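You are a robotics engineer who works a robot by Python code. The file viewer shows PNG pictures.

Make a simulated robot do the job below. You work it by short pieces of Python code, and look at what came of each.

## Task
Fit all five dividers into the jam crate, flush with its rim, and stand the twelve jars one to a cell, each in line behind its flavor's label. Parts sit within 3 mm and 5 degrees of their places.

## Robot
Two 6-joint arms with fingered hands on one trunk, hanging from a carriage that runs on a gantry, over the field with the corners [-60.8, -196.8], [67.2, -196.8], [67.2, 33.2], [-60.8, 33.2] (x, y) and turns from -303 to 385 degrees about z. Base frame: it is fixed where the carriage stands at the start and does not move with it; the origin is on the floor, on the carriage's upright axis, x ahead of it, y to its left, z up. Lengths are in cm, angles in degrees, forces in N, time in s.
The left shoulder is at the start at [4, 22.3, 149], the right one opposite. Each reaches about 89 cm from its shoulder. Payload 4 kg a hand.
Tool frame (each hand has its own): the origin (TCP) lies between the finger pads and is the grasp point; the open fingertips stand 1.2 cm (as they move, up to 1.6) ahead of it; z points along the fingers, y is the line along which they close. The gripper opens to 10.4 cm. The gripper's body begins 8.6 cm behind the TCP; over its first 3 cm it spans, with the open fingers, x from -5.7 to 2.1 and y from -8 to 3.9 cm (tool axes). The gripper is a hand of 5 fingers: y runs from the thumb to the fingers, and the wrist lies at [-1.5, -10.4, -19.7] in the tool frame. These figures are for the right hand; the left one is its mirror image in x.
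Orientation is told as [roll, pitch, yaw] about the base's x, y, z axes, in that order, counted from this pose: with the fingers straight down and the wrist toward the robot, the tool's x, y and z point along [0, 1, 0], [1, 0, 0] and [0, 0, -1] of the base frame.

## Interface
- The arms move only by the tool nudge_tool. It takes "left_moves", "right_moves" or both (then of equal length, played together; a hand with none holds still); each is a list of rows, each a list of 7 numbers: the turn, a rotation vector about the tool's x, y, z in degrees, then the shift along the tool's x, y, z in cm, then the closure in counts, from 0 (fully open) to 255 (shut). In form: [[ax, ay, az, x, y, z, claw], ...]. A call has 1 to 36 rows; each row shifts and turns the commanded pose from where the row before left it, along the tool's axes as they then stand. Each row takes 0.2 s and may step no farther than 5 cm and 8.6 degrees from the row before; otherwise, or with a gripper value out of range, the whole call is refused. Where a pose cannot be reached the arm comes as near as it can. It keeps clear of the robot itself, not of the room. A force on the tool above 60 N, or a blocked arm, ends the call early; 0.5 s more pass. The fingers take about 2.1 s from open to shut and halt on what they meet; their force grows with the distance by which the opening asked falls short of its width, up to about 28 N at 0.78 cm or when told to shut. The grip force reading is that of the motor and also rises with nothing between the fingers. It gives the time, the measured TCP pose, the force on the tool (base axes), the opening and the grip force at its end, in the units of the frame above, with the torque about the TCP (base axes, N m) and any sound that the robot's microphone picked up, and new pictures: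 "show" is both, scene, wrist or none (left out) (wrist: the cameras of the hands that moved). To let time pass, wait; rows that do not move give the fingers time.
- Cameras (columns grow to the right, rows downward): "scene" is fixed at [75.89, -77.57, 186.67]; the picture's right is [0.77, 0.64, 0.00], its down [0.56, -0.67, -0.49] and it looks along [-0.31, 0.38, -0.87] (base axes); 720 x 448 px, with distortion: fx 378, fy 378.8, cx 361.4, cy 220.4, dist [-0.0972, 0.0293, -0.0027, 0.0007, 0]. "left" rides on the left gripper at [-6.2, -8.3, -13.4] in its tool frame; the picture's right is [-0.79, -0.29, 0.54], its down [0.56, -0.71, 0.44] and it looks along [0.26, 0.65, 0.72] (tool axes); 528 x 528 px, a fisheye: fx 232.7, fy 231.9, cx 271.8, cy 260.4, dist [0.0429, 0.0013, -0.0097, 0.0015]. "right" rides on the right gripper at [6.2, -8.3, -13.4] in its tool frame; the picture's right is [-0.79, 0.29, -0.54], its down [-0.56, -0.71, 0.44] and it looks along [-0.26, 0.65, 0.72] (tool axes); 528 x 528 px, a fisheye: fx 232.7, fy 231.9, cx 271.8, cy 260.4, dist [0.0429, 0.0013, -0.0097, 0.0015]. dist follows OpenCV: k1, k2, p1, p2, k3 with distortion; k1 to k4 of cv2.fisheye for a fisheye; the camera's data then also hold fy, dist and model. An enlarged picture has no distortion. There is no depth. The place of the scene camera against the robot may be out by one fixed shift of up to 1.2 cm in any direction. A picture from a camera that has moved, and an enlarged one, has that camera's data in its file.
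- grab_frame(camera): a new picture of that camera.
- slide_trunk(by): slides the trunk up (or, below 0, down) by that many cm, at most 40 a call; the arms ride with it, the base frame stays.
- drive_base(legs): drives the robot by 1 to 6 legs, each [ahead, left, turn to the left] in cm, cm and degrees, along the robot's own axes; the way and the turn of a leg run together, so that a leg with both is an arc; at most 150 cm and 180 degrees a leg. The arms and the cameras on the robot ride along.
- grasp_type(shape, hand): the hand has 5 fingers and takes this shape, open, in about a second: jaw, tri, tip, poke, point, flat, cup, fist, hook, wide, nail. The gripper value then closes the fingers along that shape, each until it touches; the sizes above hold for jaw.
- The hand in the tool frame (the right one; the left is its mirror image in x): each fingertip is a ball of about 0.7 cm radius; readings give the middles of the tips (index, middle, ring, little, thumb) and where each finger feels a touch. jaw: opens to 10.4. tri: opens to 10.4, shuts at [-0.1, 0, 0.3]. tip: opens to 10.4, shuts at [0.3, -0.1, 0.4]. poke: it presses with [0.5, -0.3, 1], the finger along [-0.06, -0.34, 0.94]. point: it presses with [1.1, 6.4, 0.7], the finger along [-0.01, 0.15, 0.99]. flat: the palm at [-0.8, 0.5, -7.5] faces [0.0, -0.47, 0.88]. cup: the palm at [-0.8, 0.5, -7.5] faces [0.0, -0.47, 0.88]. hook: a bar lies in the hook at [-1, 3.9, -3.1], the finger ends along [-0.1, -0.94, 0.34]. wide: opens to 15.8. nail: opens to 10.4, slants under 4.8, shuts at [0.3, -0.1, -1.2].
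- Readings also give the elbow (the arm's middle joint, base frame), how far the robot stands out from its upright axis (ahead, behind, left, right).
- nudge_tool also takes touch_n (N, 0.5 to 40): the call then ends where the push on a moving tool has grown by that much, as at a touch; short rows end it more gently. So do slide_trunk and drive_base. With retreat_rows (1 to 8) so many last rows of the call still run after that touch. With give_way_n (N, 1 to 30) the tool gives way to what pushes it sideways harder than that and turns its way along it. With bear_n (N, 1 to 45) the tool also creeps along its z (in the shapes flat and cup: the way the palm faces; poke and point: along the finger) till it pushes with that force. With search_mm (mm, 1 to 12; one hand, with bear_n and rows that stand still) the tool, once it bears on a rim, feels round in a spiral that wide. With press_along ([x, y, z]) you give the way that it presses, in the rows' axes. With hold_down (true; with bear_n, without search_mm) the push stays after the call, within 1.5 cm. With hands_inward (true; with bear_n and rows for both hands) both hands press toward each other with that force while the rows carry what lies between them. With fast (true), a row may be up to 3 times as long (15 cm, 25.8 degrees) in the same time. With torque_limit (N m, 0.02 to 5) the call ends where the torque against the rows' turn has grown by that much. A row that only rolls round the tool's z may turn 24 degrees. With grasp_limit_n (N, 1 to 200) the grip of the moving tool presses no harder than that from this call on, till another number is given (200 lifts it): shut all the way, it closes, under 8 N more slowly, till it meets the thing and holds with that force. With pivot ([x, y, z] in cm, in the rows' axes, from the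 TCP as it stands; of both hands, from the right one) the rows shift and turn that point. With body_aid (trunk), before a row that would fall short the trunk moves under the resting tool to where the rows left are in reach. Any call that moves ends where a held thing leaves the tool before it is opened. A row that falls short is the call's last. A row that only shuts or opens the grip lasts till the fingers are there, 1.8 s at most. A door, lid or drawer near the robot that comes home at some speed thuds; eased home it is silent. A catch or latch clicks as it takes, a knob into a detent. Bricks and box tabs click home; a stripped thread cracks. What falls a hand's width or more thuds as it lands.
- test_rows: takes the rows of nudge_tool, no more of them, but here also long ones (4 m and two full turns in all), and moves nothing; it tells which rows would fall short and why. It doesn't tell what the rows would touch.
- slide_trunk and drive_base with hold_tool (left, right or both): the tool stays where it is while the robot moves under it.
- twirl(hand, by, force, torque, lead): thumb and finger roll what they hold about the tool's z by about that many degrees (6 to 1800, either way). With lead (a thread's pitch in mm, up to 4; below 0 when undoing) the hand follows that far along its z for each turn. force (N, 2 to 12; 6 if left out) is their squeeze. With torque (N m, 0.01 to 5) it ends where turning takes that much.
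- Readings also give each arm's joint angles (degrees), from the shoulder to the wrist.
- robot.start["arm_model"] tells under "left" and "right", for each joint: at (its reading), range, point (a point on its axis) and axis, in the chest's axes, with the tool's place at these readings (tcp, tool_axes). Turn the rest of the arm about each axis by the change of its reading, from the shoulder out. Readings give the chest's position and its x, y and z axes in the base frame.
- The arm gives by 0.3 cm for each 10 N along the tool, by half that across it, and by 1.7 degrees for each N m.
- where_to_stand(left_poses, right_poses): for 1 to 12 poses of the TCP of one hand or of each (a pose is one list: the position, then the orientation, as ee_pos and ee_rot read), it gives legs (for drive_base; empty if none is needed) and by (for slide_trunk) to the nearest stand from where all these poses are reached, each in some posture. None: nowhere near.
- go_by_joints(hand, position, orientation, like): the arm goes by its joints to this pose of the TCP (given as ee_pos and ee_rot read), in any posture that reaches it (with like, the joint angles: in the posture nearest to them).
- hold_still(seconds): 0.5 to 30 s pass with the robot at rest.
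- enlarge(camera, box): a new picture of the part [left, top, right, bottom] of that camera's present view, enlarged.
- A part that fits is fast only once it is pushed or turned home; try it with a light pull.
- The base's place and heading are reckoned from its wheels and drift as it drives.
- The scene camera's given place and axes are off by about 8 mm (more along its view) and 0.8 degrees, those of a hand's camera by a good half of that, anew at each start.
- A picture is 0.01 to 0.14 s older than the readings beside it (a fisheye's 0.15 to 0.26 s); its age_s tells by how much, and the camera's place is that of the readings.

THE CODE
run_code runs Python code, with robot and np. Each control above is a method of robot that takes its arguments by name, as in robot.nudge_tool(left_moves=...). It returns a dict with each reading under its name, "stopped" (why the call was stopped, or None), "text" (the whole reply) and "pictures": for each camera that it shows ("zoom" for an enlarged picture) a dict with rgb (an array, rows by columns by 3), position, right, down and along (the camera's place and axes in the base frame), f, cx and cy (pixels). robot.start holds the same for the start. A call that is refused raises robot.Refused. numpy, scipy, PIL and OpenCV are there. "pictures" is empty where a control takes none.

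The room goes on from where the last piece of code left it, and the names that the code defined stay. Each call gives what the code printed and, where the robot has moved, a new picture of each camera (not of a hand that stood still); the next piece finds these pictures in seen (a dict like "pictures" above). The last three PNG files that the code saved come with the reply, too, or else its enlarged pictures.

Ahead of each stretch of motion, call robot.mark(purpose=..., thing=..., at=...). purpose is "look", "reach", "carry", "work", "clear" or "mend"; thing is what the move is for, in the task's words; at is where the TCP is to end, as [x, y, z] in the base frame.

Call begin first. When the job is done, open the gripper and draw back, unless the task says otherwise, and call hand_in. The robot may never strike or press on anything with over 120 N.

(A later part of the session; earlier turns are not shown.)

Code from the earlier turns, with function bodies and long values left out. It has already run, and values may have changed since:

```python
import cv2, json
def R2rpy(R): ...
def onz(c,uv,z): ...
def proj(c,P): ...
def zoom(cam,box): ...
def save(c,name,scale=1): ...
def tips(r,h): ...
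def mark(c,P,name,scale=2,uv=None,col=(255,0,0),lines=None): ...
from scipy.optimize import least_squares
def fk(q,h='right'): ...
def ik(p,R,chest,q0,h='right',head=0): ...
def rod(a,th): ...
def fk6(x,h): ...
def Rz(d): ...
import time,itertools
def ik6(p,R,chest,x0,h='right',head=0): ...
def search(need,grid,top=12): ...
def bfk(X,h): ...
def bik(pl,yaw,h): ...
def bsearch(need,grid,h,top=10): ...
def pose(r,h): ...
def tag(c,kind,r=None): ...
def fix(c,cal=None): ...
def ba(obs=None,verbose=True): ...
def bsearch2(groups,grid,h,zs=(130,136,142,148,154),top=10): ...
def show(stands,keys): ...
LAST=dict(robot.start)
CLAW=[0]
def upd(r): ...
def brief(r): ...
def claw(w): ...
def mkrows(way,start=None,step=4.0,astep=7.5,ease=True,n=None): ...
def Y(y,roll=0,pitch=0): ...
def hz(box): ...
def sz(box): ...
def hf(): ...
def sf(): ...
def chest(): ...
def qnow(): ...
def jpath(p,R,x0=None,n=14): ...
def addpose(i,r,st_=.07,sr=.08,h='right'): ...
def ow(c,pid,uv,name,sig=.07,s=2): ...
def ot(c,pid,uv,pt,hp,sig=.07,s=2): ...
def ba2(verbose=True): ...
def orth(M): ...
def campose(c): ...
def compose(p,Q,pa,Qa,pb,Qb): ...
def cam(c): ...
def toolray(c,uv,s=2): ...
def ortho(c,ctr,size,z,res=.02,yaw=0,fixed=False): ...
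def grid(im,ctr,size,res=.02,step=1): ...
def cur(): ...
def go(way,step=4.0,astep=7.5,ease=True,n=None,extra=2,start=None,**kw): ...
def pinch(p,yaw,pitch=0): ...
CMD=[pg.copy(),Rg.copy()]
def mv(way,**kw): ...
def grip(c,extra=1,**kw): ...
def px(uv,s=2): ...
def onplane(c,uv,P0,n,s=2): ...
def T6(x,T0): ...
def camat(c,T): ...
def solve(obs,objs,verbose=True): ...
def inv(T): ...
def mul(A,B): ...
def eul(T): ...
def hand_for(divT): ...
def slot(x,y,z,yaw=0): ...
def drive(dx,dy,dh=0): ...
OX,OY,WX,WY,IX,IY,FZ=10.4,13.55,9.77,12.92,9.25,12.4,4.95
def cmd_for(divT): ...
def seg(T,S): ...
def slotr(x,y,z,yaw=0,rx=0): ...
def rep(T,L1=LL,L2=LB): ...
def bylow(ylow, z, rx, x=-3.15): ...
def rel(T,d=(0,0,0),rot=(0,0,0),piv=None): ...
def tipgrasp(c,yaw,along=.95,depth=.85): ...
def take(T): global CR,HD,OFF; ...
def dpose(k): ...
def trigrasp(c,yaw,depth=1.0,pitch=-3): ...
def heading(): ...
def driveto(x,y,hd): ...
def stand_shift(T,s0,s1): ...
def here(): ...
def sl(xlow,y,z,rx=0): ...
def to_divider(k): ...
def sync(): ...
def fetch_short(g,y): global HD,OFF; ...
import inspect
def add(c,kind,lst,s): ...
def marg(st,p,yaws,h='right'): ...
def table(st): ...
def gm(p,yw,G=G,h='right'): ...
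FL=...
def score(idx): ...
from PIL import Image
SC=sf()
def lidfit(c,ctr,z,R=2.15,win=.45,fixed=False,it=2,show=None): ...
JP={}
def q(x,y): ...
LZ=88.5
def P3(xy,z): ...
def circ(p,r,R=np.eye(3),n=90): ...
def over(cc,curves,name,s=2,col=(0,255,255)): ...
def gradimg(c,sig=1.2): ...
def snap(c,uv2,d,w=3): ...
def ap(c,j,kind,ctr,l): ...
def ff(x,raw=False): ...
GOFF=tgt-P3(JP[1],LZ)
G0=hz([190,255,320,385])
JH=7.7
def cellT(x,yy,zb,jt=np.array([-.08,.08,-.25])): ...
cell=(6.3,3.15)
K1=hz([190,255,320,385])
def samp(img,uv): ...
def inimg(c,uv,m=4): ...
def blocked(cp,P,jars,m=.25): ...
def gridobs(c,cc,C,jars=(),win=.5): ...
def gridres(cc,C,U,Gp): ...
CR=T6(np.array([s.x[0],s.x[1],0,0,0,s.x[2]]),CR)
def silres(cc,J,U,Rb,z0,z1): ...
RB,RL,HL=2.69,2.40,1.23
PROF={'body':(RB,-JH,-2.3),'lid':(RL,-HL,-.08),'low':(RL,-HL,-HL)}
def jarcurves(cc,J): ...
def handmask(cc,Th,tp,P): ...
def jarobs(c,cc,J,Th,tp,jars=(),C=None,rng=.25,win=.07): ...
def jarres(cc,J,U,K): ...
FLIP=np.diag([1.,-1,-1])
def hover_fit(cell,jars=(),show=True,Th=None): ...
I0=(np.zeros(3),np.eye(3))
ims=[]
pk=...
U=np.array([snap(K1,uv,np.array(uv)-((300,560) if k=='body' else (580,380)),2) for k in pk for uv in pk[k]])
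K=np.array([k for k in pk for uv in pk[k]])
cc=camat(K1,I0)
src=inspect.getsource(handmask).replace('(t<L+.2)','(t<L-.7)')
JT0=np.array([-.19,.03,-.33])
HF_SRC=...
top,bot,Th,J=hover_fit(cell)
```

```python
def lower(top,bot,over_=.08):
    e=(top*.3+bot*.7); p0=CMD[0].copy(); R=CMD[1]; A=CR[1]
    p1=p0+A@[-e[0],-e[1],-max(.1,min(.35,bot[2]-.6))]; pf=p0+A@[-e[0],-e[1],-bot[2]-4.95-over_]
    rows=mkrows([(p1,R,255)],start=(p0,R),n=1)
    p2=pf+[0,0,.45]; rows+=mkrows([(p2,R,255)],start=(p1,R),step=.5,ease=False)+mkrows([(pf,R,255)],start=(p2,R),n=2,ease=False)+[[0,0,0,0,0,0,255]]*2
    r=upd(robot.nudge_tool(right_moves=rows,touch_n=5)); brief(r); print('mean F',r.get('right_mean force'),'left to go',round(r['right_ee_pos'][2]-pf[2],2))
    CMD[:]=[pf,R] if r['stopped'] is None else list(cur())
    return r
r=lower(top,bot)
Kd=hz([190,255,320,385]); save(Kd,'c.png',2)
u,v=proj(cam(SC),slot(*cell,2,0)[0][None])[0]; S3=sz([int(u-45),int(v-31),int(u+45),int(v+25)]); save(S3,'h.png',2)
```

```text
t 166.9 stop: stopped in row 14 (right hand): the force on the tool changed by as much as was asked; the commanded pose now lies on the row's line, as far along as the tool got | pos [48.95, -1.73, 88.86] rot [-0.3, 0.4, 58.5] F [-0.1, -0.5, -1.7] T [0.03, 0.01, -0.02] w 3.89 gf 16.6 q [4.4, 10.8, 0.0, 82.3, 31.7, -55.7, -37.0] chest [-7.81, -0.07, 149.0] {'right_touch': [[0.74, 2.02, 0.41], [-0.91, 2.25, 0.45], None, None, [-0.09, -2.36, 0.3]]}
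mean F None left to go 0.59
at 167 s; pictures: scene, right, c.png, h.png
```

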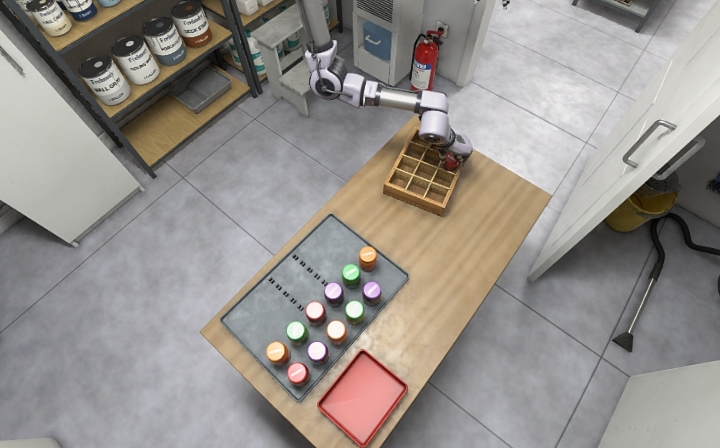

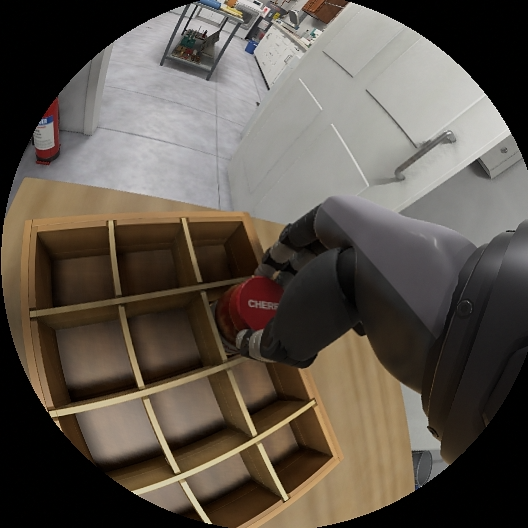

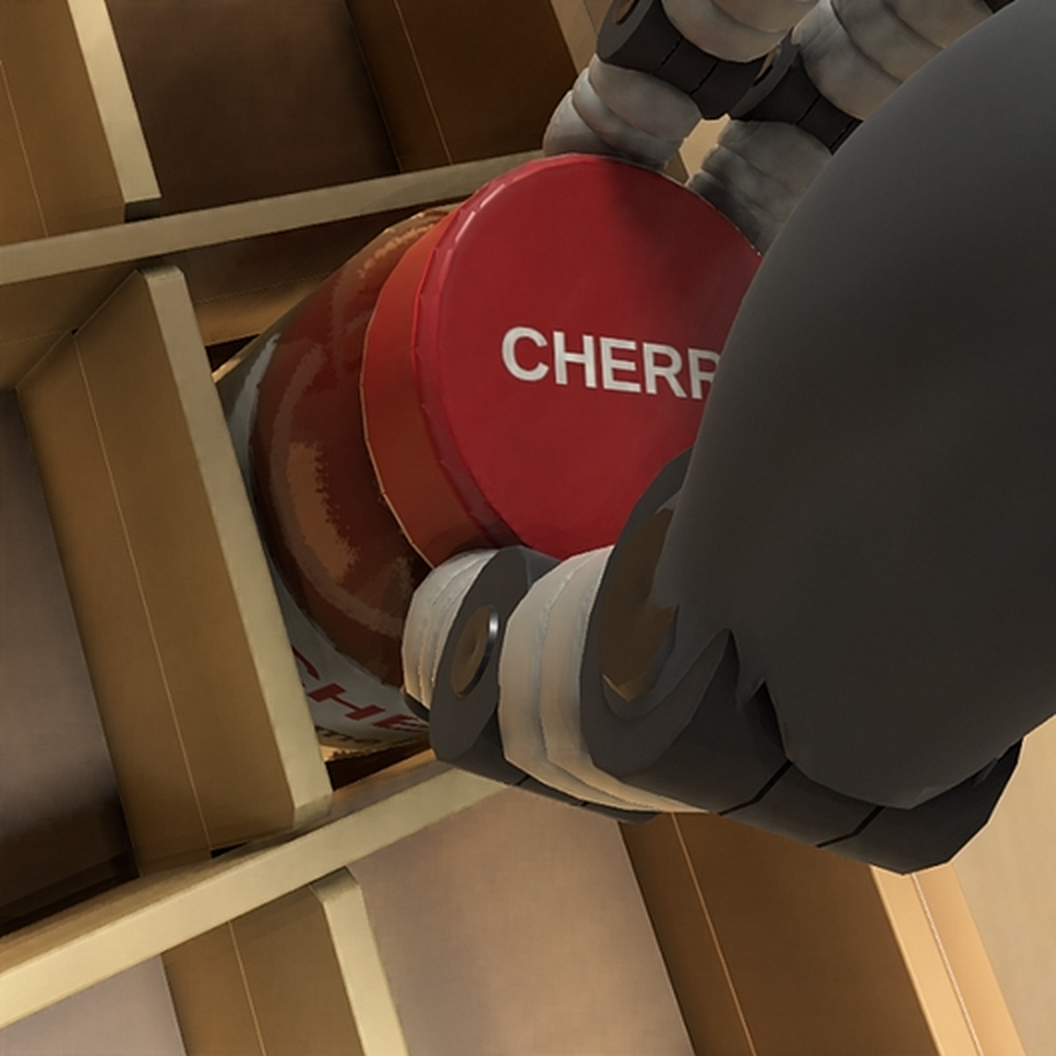

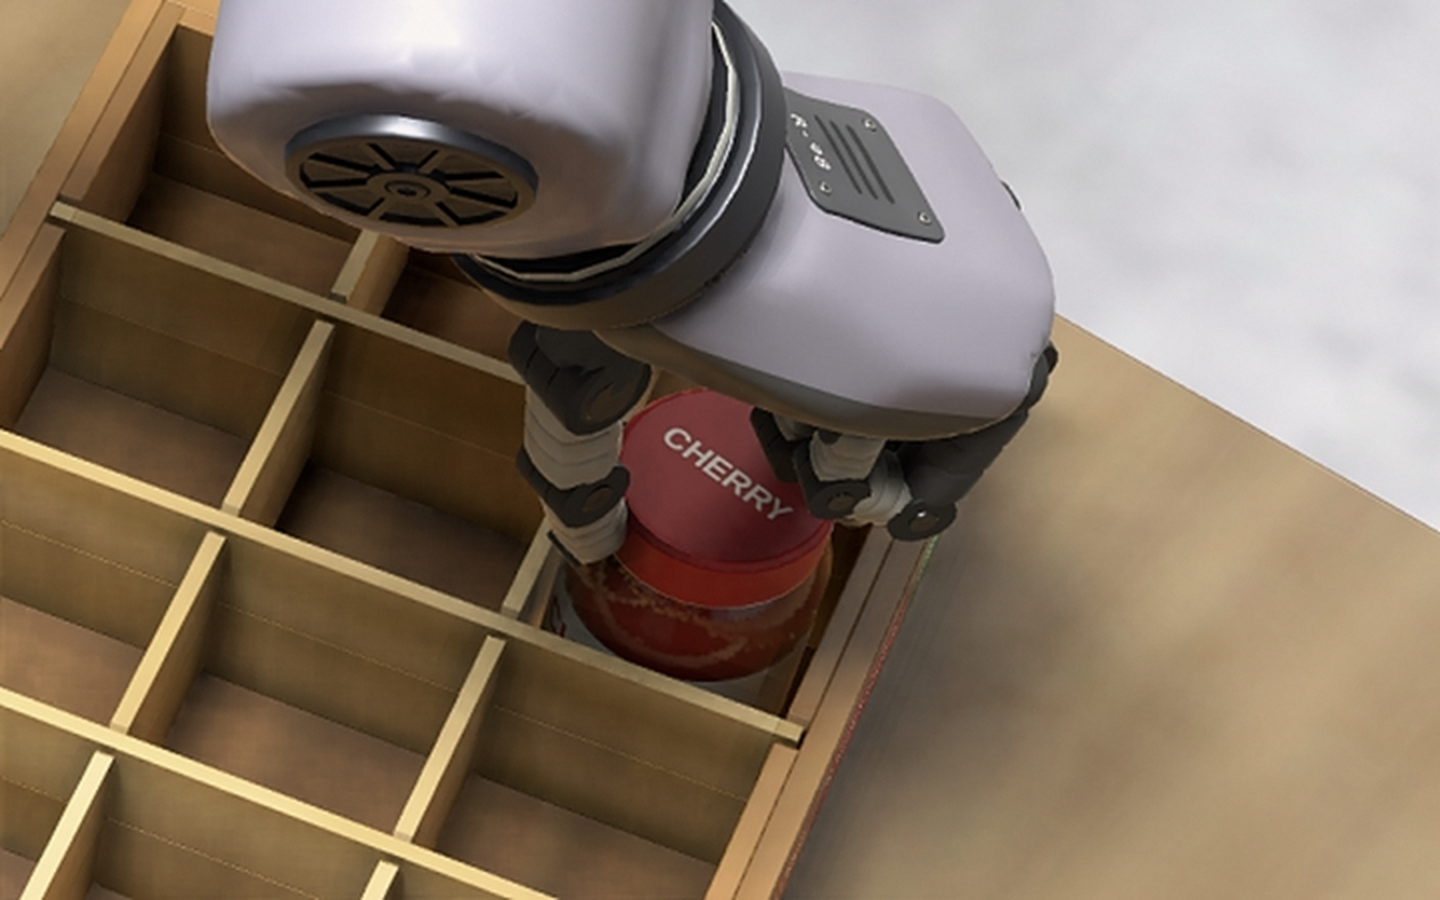

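```python
print(FZ)
top,bot,Th,J=hover_fit(cell)
```

```text
4.95
n [141, 35, 21] med [0.007, 0.01, 0.042] hand [-0.07  0.05 -0.02 -0.05 -0.33 -0.14] jar [ 0.02 -0.06 -0.07 -0.    0.12]
top [-0.   -0.03  2.95] bottom [ 0.02 -0.09 -4.75] hand-CMD [-0.07  0.05 -0.02]
at 167 s; pictures: a.png
```

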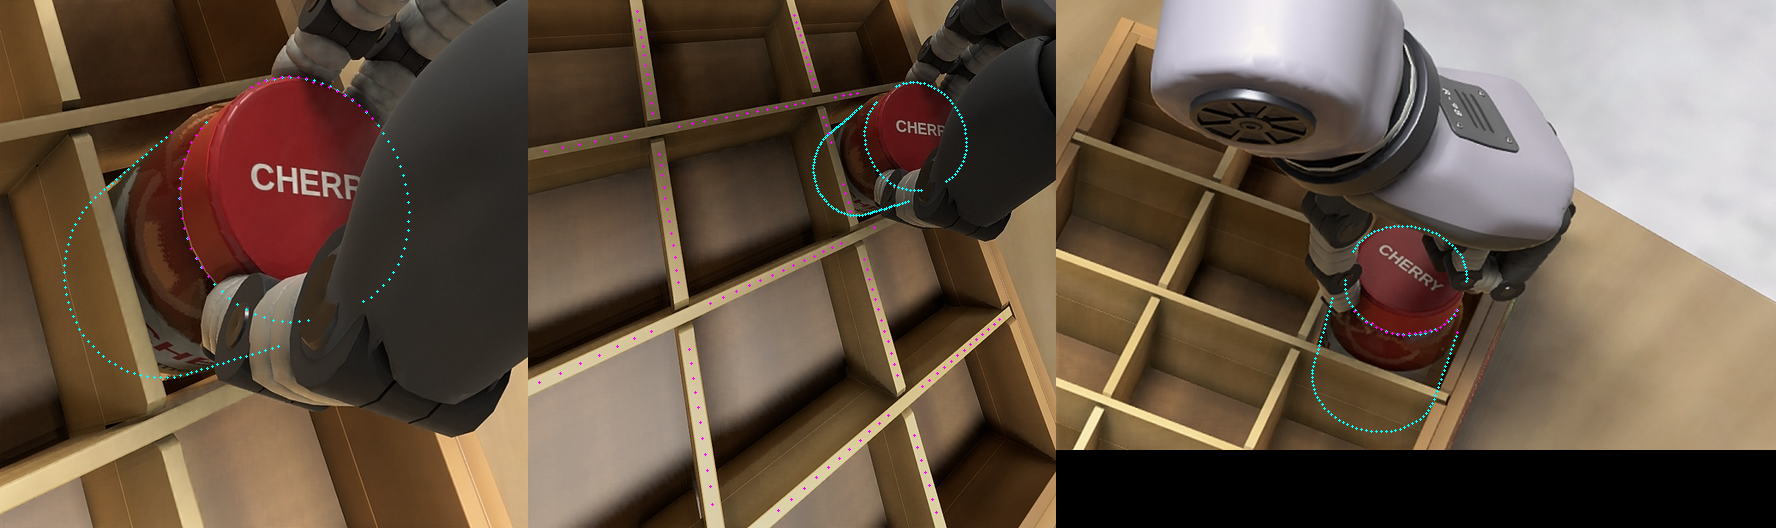

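```python
NAMES={i:FL[i]+' jar' for i in FL}; PLACED={}; ONTRAY=set(range(12))
def release():
    robot.mark(purpose='clear',thing=NAMES[CURJ],at=[float(v) for v in CMD[0]+[0,0,2.6]])
    rows=[[0,0,0,0,0,0,claw(5.5)]]; CLAW[0]=claw(5.5); return rows
def togo(i,yt=-45,off=None,rel_=True,test=True):
    """let go, rise, and come down round the lid of jar i"""
    global CURJ
    g=P3(JP[i],LZ)+(GOFF if off is None else off); p0,R0_=CMD
    if rel_:
        rows=release(); upd(robot.nudge_tool(right_moves=rows,show='none'))
    dv=g-p0; dv[2]=0; dv/=np.linalg.norm(dv); y0=R2rpy(R0_)[2]
    way=([(p0+[0,0,2.4],R0_,claw(5.5))] if rel_ else [])+[(P3(p0+dv*5,max(p0[2],93.)),Y(y0+np.sign(yt-y0)*min(10,abs(yt-y0))),claw(6.5)),(P3(g-dv*2.5,92.4),Y(yt+np.sign(y0-yt)*2),claw(6.5)),(g+[0,0,2.3],Y(yt),claw(6.5))]
    rows=mkrows(way,start=tuple(CMD),step=4.2,astep=8); CLAW[0]=claw(6.5); rows+=mkrows([(g,Y(yt),claw(6.3))],start=way[-1][:2],n=2,ease=False); rows+=[[0,0,0,0,0,0,claw(6.3)]]*2
    t=robot.test_rows(right_moves=rows)['text']
    if not t.startswith('every'): print(t); return None
    robot.mark(purpose='reach',thing=NAMES[i],at=[float(v) for v in g]); CURJ=i
    r=upd(robot.nudge_tool(right_moves=rows)); brief(r); CLAW[0]=claw(6.3)
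    CMD[:]=[g,Y(yt)] if r['stopped'] is None else list(cur()); return r
def tray_fit(i,rng=.4):
    Ka=hz([190,255,320,385]); Th=tuple(CMD); cc=camat(Ka,Th); tp=LAST['right_fingertips']; x=np.zeros(3)
    others=[P3(JP[k],LZ) for k in ONTRAY if k!=i]
    Jof=lambda x:(Th[0]+Th[1]@(JT0+x),np.eye(3))
    for it in range(3):
        U,K=jarobs(Ka,cc,Jof(x),Th,tp,others,rng=rng if it==0 else .025)
        s=least_squares(lambda x:np.r_[jarres(cc,Jof(x),U,K)/.05,x/[.4,.4,.15]],x,loss='soft_l1'); x=s.x
    im=over(cc,[p for k,p,n in jarcurves(cc,Jof(x))],None,s=1)
    for u,v in U: cv2.circle(im,(int(round(u)),int(round(v))),1,(255,0,255),-1)
    Image.fromarray(im).save('c.png'); d=Th[1]@x
    print('n',len(U),'med',np.median(abs(jarres(cc,Jof(x),U,K))).round(3),'jar off grip centre (tool)',x.round(2),'world',d.round(2)); return d
def check(cell,name='h.png'):
    p=slot(*cell,2.9,0)[0]; u,v=proj(cam(SC),p[None])[0]; S=sz([int(u-40),int(v-25),int(u+40),int(v+25)])
    o=lidfit(S,p,p[2],R=2.19)
    if o: print('cell',cell,'lid offset',(CR[1].T@(P3(o[0],p[2])-p)).round(2),'r',round(o[1],3),'n',o[2])
    return S
CURJ=1; ONTRAY.discard(1); PLACED[1]=cell
r=togo(0); d=tray_fit(0); S=check(cell); save(S,'h.png',1)
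```

```text
t 173.1 stop: None | pos [48.66, -44.77, 87.94] rot [0.4, 0.0, -45.2] F [0.8, 0.0, -0.8] T [-0.02, 0.03, 0.0] w 6.18 gf 0.0 q [-19.5, 39.3, 0.0, 70.5, -0.4, -45.9, 90.9] chest [-7.8, -0.07, 149.01] {}
n 19 med 0.016 jar off grip centre (tool) [-0.2  -0.27 -0.01] world [-0.33  0.05  0.01]
cell (6.3, 3.15) lid offset [-0.12 -0.02  0.  ] r 2.304 n 54
at 173 s; pictures: scene, right, c.png, h.png
```

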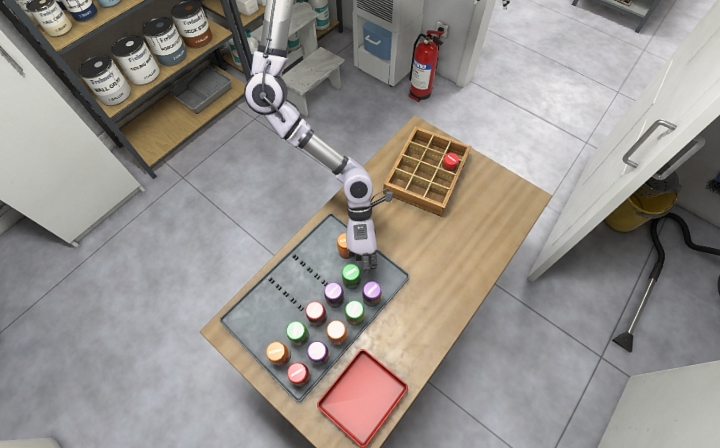

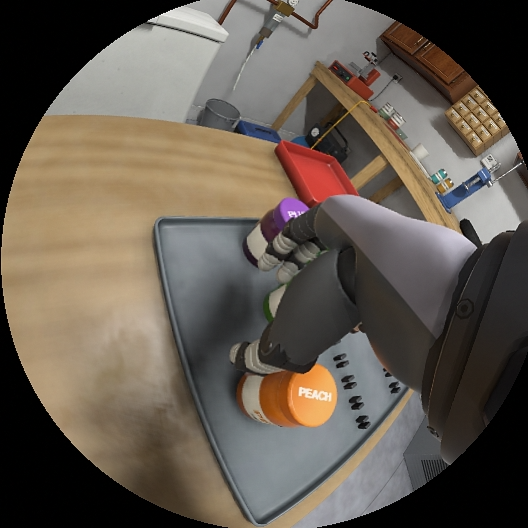

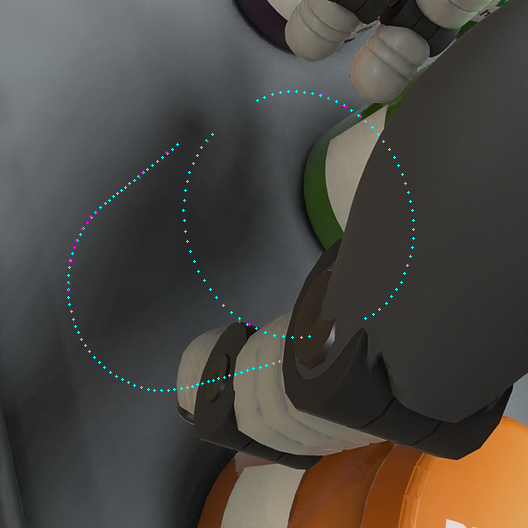

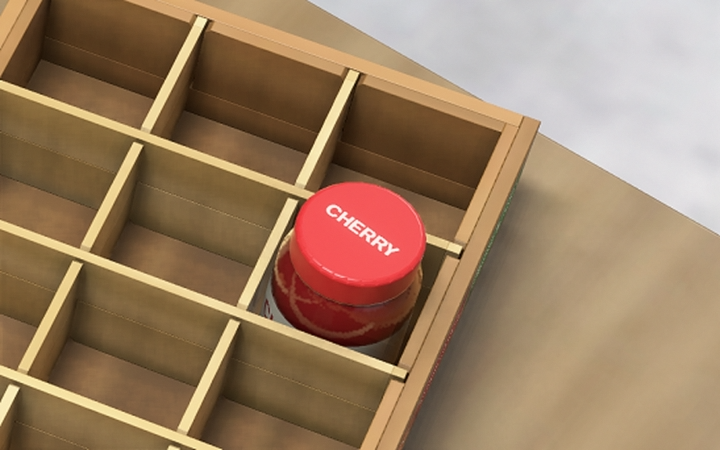

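```python
print(LAST['text'])
S=sz([300,205,420,280]); save(S,'h.png',2)
Kp=hz([215,335,365,455]); save(Kp,'c.png',2)
print(onz(cam(SC),np.array([[345,243.]]),88.5))
print(onz(camat(seen['right']|{'kind':'right'},cur()),np.array([[315,395.]]),88.5))
```

```text
time: 173.1
left_ee_pos: [22.31, 66.25, 99.53]
left_ee_rot: [0.0, 0.1, 30.0]
left_wrist_force: [0.0, 0.6, 0.1]
left_mean force: [-0.3, -0.1, -0.07]
left_wrist_torque: [0.0, 0.01, -0.02]
left_gripper_width: 10.37
left_grasp_force: 0.1
left_shape: jaw
left_fingertips: [[-1.08, 5.84, 0.3], [1.0, 5.9, 0.43], [3.02, 5.91, -0.01], [5.55, 5.45, -1.74], [0.06, -5.92, 0.19]]
left_joint angles: [21.3, 19.4, 0.0, 72.8, 22.1, -58.2, -6.6]
left_elbow: [-8.63, 38.39, 119.75]
right_ee_pos: [48.66, -44.77, 87.94]
right_ee_rot: [0.4, 0.0, -45.2]
right_wrist_force: [0.8, 0.0, -0.8]
right_mean force: [0.07, 0.01, -0.01]
right_wrist_torque: [-0.02, 0.03, 0.0]
right_gripper_width: 6.18
right_grasp_force: 0.0
right_shape: tri
right_fingertips: [[0.87, 3.76, 0.36], [-0.97, 3.85, 0.42], [-2.61, -0.7, -5.43], [-4.18, -0.98, -6.15], [-0.05, -3.97, 0.32]]
right_joint angles: [-19.5, 39.3, 0.0, 70.5, -0.4, -45.9, 90.9]
right_elbow: [12.25, -39.29, 123.0]
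right joints allow a turn about the tool's z of: [80.0, -40.0]
trunk travel left (down, up): [-74.3, 5.7]
robot x, y, heading: [-8.0, 0.18, 30.1]
stands out: [66.8, 9.6, 48.7, 74.1]
chest position: [-7.8, -0.07, 149.01]
chest axes: [[0.8662, 0.4996, 0.0], [-0.4996, 0.8662, -0.0001], [0.0, 0.0001, 1.0]]
[[ 41.43 -46.39  88.5 ]]
[[ 40.95 -45.92  88.5 ]]
at 173 s; pictures: h.png, c.png
```

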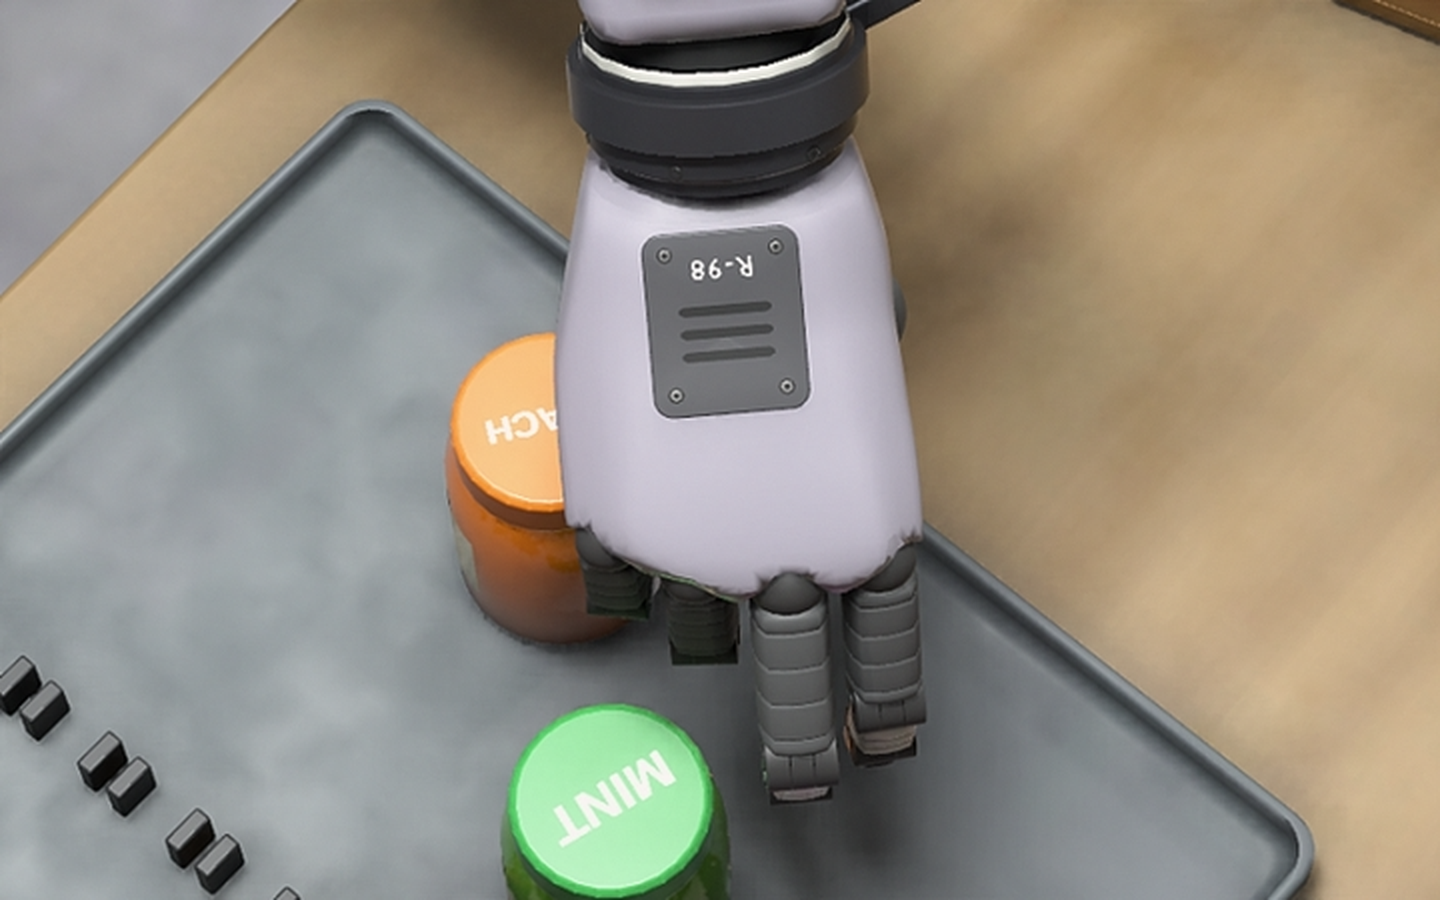

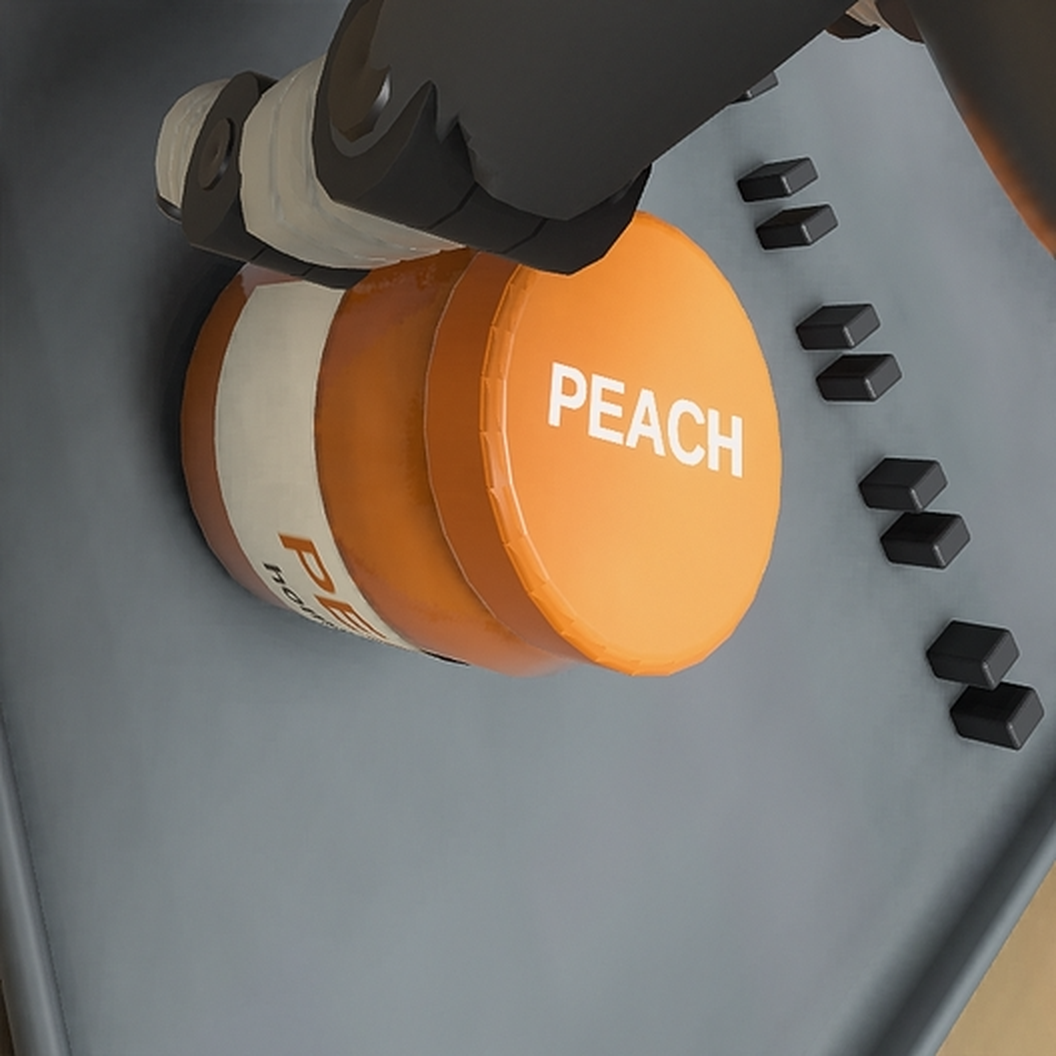

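```python
def lid_hand(c,ctr,Th=None,rng=.5,others=()):
    Th=Th or cur(); cc=camat(c,Th); tp=LAST['right_fingertips']; x=np.zeros(3); Jof=lambda x:(P3(ctr,LZ)+x,np.eye(3))
    for it in range(3):
        U,K=jarobs(c,cc,Jof(x),Th,tp,others,rng=rng if it==0 else .05)
        s=least_squares(lambda x:np.r_[jarres(cc,Jof(x),U,K)/.05,x/[1,1,.15]],x,loss='soft_l1'); x=s.x
    over(cc,[p for k,p,n in jarcurves(cc,Jof(x))],'c.png',s=1); print(len(U),np.median(abs(jarres(cc,Jof(x),U,K))).round(3)); return Jof(x)[0]
pj=lid_hand(Kp,(41.1,-46.1),tuple(CMD)); print('hand cam (command frame)',pj)
print('scene',lidfit(S,(41.2,-46.2),88.5,R=2.19))
def survey(ids):
    for k in ids:
        u,v=proj(cam(SC),P3(JP[k],LZ)[None])[0]; o=lidfit(sz([int(u-40),int(v-25),int(u+40),int(v+25)]),JP[k],LZ,R=2.19)
        if o is None or o[2]<50 or np.linalg.norm(o[0]-JP[k])>.08: print('jar',k,'CHANGED?',o)
    print('survey done')
survey(sorted(ONTRAY-{0}))
def cratecheck():
    H=sz([372,118,482,222]); U,Gp=gridobs(H,cam(H),CR,[slot(*c,2.9,0)[0] for c in PLACED.values()],win=.6)
    s=least_squares(lambda x:gridres(cam(H),T6(np.array([x[0],x[1],0,0,0,x[2]]),CR),U,Gp)/.03,[0,0,0],loss='cauchy'); print('crate shift',s.x.round(2),len(U),np.median(abs(s.fun*.03)).round(3)); return H
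H=cratecheck()
```

```text
65 0.01
hand cam (command frame) [ 41.27 -45.85  88.86]
scene (array([ 40.98, -45.55]), np.float64(2.2315304410637715), np.int64(57))
survey done
crate shift [-0.    0.01  0.  ] 187 0.011
at 173 s; pictures: c.png
```

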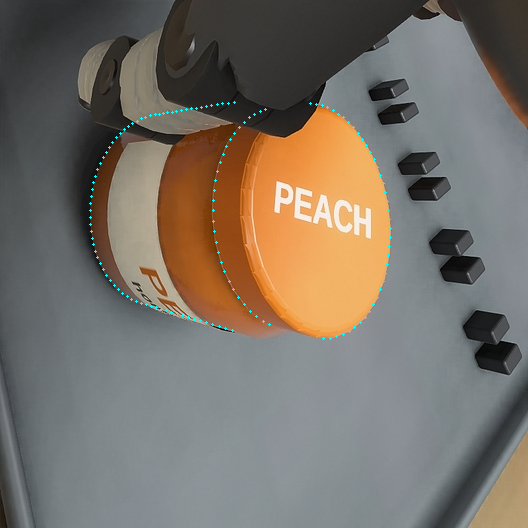

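```python
JP[0]=np.array([40.98,-45.55])
R=Y(-45); g=pj-R@JT0; g[2]-=.05; print(g)
p0=CMD[0].copy()
way=[(p0+[0,0,2.9],R,claw(6.6)),(P3(g,p0[2]+3.2),R,claw(6.6))]
rows=mkrows(way,start=tuple(CMD),step=2.2); CLAW[0]=claw(6.6); rows+=mkrows([(g,R,claw(6.4))],start=way[-1][:2],n=4)+[[0,0,0,0,0,0,claw(6.4)]]*2
t=robot.test_rows(right_moves=rows)['text']; print(t)
if t.startswith('every'):
    robot.mark(purpose='mend',thing='peach jar',at=[float(v) for v in g])
    r=upd(robot.nudge_tool(right_moves=rows)); brief(r); CLAW[0]=claw(6.4); CMD[:]=[g,R]
    d=tray_fit(0)
```

```text
[ 41.38 -45.69  88.48]
every row is in reach
right fingertips at the last pose, as now bent (base frame): [[44.5, -47.6, 87.8], [43.2, -49.0, 87.8], [38.8, -46.9, 93.8], [37.5, -47.9, 94.4], [38.3, -42.7, 88.0]]
t 175.6 stop: None | pos [41.19, -45.54, 88.27] rot [0.4, 0.0, -45.2] F [-0.3, -0.1, -0.1] T [0.03, -0.02, 0.03] w 6.36 gf 0.1 q [-36.0, 41.8, 0.0, 82.3, -5.1, -45.6, 104.7] chest [-7.8, -0.07, 149.01] {}
n 92 med 0.01 jar off grip centre (tool) [0.07 0.   0.05] world [ 0.05  0.05 -0.05]
at 176 s; pictures: scene, right, c.png
```

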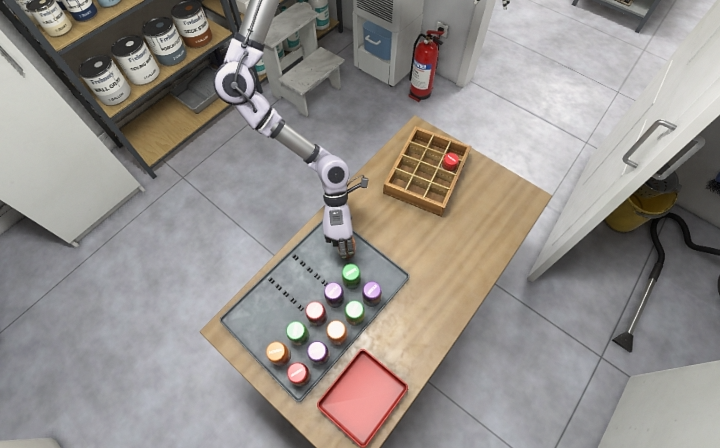

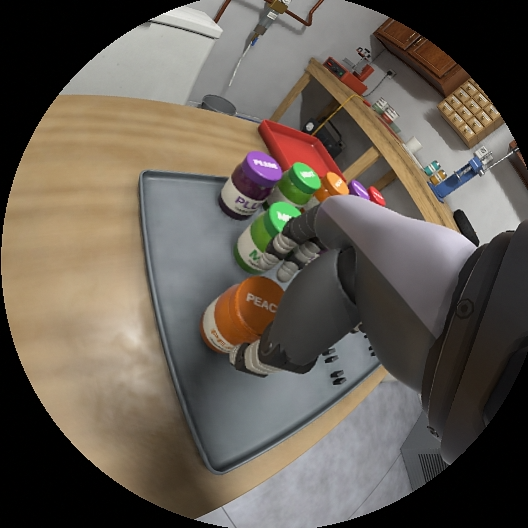

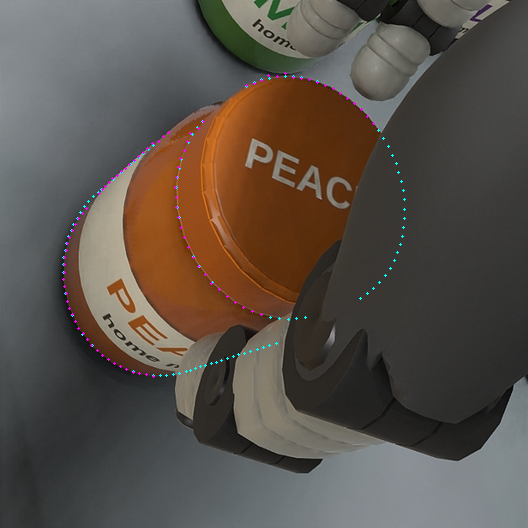

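```python
COFF=np.array([-.13,.07,-.07])   # learned: command minus truth at the crate, when synced at the tray
JH_=JH
def cellT(x,yy,zb,yc):
    R=Y(yc); return slot(x,yy,zb+JH,0)[0]-R@(JT0+[-.02,-.04,-.07]),R
def take_carry(i,cell,yc,d,zt=None,yt=-45,via=None):
    # sync to the truth seen by the cameras
    Rm=cur()[1]; R=Y(yt); g=P3(JP[i],LZ)-R@JT0; CMD[:]=[g-d,Rm]
    pe,Re=cellT(*cell,.8,yc); pe=pe+COFF; dv=pe-g; dv[2]=0; dv/=np.linalg.norm(dv)
    if zt is None: zt=98.0
    way=[(g+[0,0,3.],R,255)]+(via or [(P3(g+dv*5,zt-.7),Y(yt+10),255),(P3(pe-dv*1.,zt),Y(yc-1),255)])+[(pe,Re,255)]
    CLAW[0]=255; rows=mkrows(way,start=(g,R),step=3.5,astep=7.5)+[[0,0,0,0,0,0,255]]*3
    r0=mkrows([(g,R,claw(5.4))],start=tuple(CMD),n=1)
    t=robot.test_rows(right_moves=(r0+rows)[:36])['text']
    if not t.startswith('every'): print(t); CLAW[0]=claw(6.3); return None
    r=upd(robot.nudge_tool(right_moves=r0+[[0,0,0,0,0,0,255]],show='none')); brief(r); CMD[:]=[g,R]
    if not 3.4<r['right_gripper_width']<4.6: print('bad grip'); return None
    robot.mark(purpose='carry',thing=NAMES[i],at=[float(v) for v in cellT(*cell,-4.8,yc)[0]])
    r=upd(robot.nudge_tool(right_moves=rows)); brief(r); print('mean F',r.get('right_mean force'))
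    CMD[:]=[pe,Re] if r['stopped'] is None else list(cur()); ONTRAY.discard(i); return r
def placed(): return [slot(*c,2.9,0)[0] for c in PLACED.values()]
cell=(6.3,-3.15)
r=take_carry(0,cell,53.5,d,zt=95.8)
if r: top,bot,Th,J=hover_fit(cell,placed())
```

```text
t 177.1 stop: None | pos [41.22, -45.6, 88.24] rot [-0.1, 0.0, -45.2] F [-1.6, 0.8, 0.2] T [0.03, -0.02, -0.03] w 4.11 gf 16.0 q [-35.4, 41.5, 0.0, 82.1, -4.9, -46.2, 103.7] chest [-7.8, -0.06, 149.01] {'right_touch': [[0.59, 2.22, 0.48], [-0.84, 2.26, 0.47], None, None, [-0.12, -2.38, 0.27]]}
t 181.0 stop: None | pos [50.51, -7.78, 94.46] rot [0.2, 0.1, 53.5] F [1.0, 0.5, -2.5] T [-0.01, -0.01, -0.03] w 3.81 gf 16.5 q [-0.9, 21.7, 0.0, 94.2, 37.0, -59.1, -25.8] chest [-7.81, -0.06, 149.01] {'right_touch': [[0.61, 2.15, 0.42], [-0.87, 2.26, 0.47], None, None, [0.0, -2.43, 0.31]]}
mean F [0.23, 0.17, -2.4]
n [150, 85, 83] med [0.011, 0.012, 0.017] hand [-0.02 -0.01 -0.06 -0.13 -0.1  -0.08] jar [ 0.04 -0.1  -0.05  0.05  0.94]
top [ 0.04 -0.    8.51] bottom [-0.07  0.08  0.81] hand-CMD [ 0.25 -0.06  0.1 ]
at 181 s; pictures: scene, right, a.png
```

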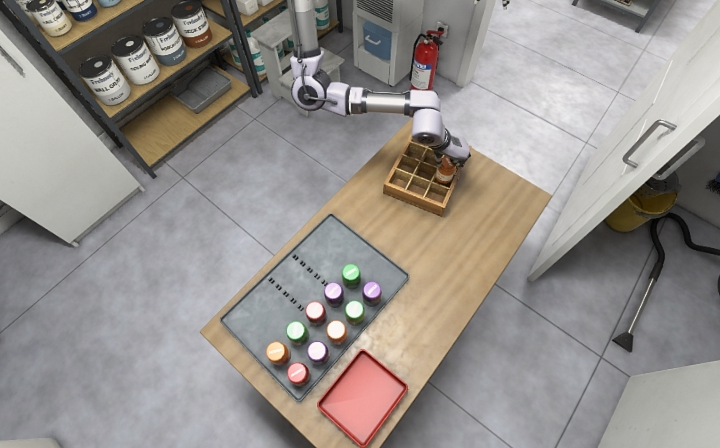

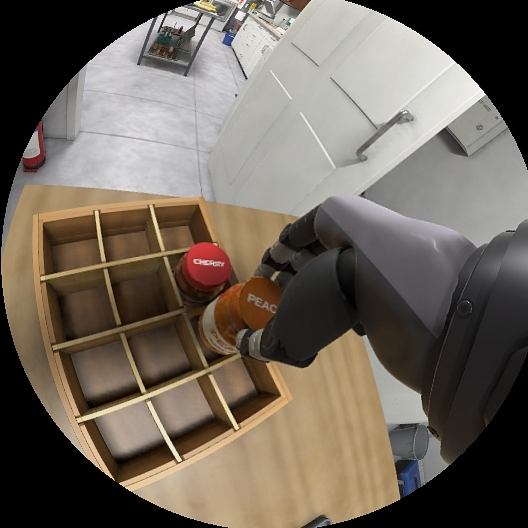

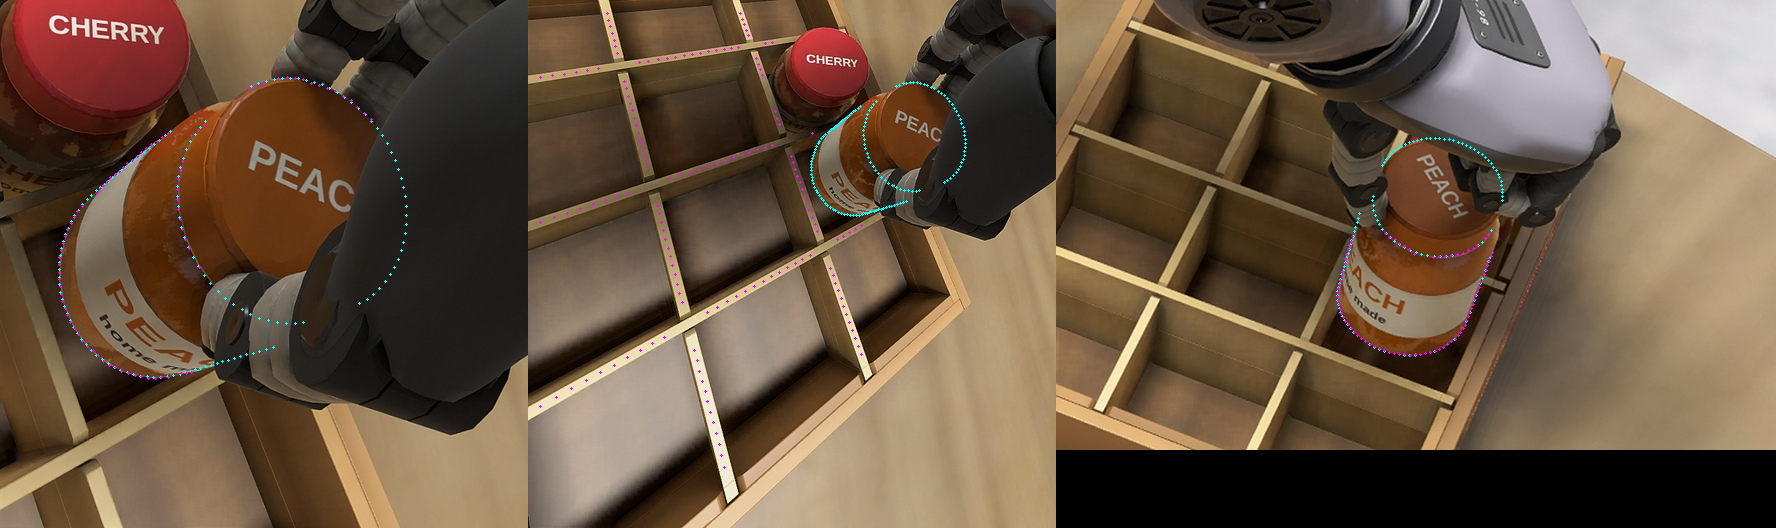

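```python
def lower(top,bot,zf=-4.83):
    e=(top*.25+bot*.75); p0=CMD[0].copy(); R=CMD[1]; A=CR[1]
    p1=p0+A@[-e[0],-e[1],-max(.1,min(.35,bot[2]-.6))]; pf=p0+A@[-e[0],-e[1],zf-bot[2]]
    rows=mkrows([(p1,R,255)],start=(p0,R),n=1)
    p2=pf+[0,0,.4]; rows+=mkrows([(p2,R,255)],start=(p1,R),step=.5,ease=False)+mkrows([(pf,R,255)],start=(p2,R),n=2,ease=False)+[[0,0,0,0,0,0,255]]*2
    z0=LAST['right_ee_pos'][2]
    r=upd(robot.nudge_tool(right_moves=rows,touch_n=6)); brief(r); left=(p0[2]-pf[2])-(z0-r['right_ee_pos'][2]); print('mean F',r.get('right_mean force'),'left to go',round(left,2))
    CMD[:]=[pf+[0,0,0 if r['stopped'] is None else left],R]
    return r
r=lower(top,bot)
top,bot,Th,J=hover_fit(cell,placed())
```

```text
t 184.6 stop: stopped in row 15 (right hand): the force on the tool changed by as much as was asked; the commanded pose now lies on the row's line, as far along as the tool got | pos [50.41, -7.74, 88.83] rot [0.2, 0.1, 53.5] F [-0.4, 0.0, -0.8] T [0.0, 0.0, 0.0] w 3.8 gf 15.7 q [1.1, 18.6, 0.0, 83.2, 38.1, -52.3, -33.1] chest [-7.81, -0.07, 149.01] {'right_touch': [[0.67, 2.2, 0.48], [-0.8, 2.28, 0.36], None, None, [0.05, -2.42, 0.28]]}
mean F None left to go 0.01
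n [107, 36, 24] med [0.011, 0.007, 0.024] hand [-0.04 -0.04  0.04 -0.06 -0.13 -0.1 ] jar [ 0.04 -0.05 -0.01  0.16 -0.41]
top [-0.05  0.03  3.  ] bottom [-0.05 -0.03 -4.7 ] hand-CMD [ 0.07 -0.04  0.26]
at 185 s; pictures: scene, right, a.png
```

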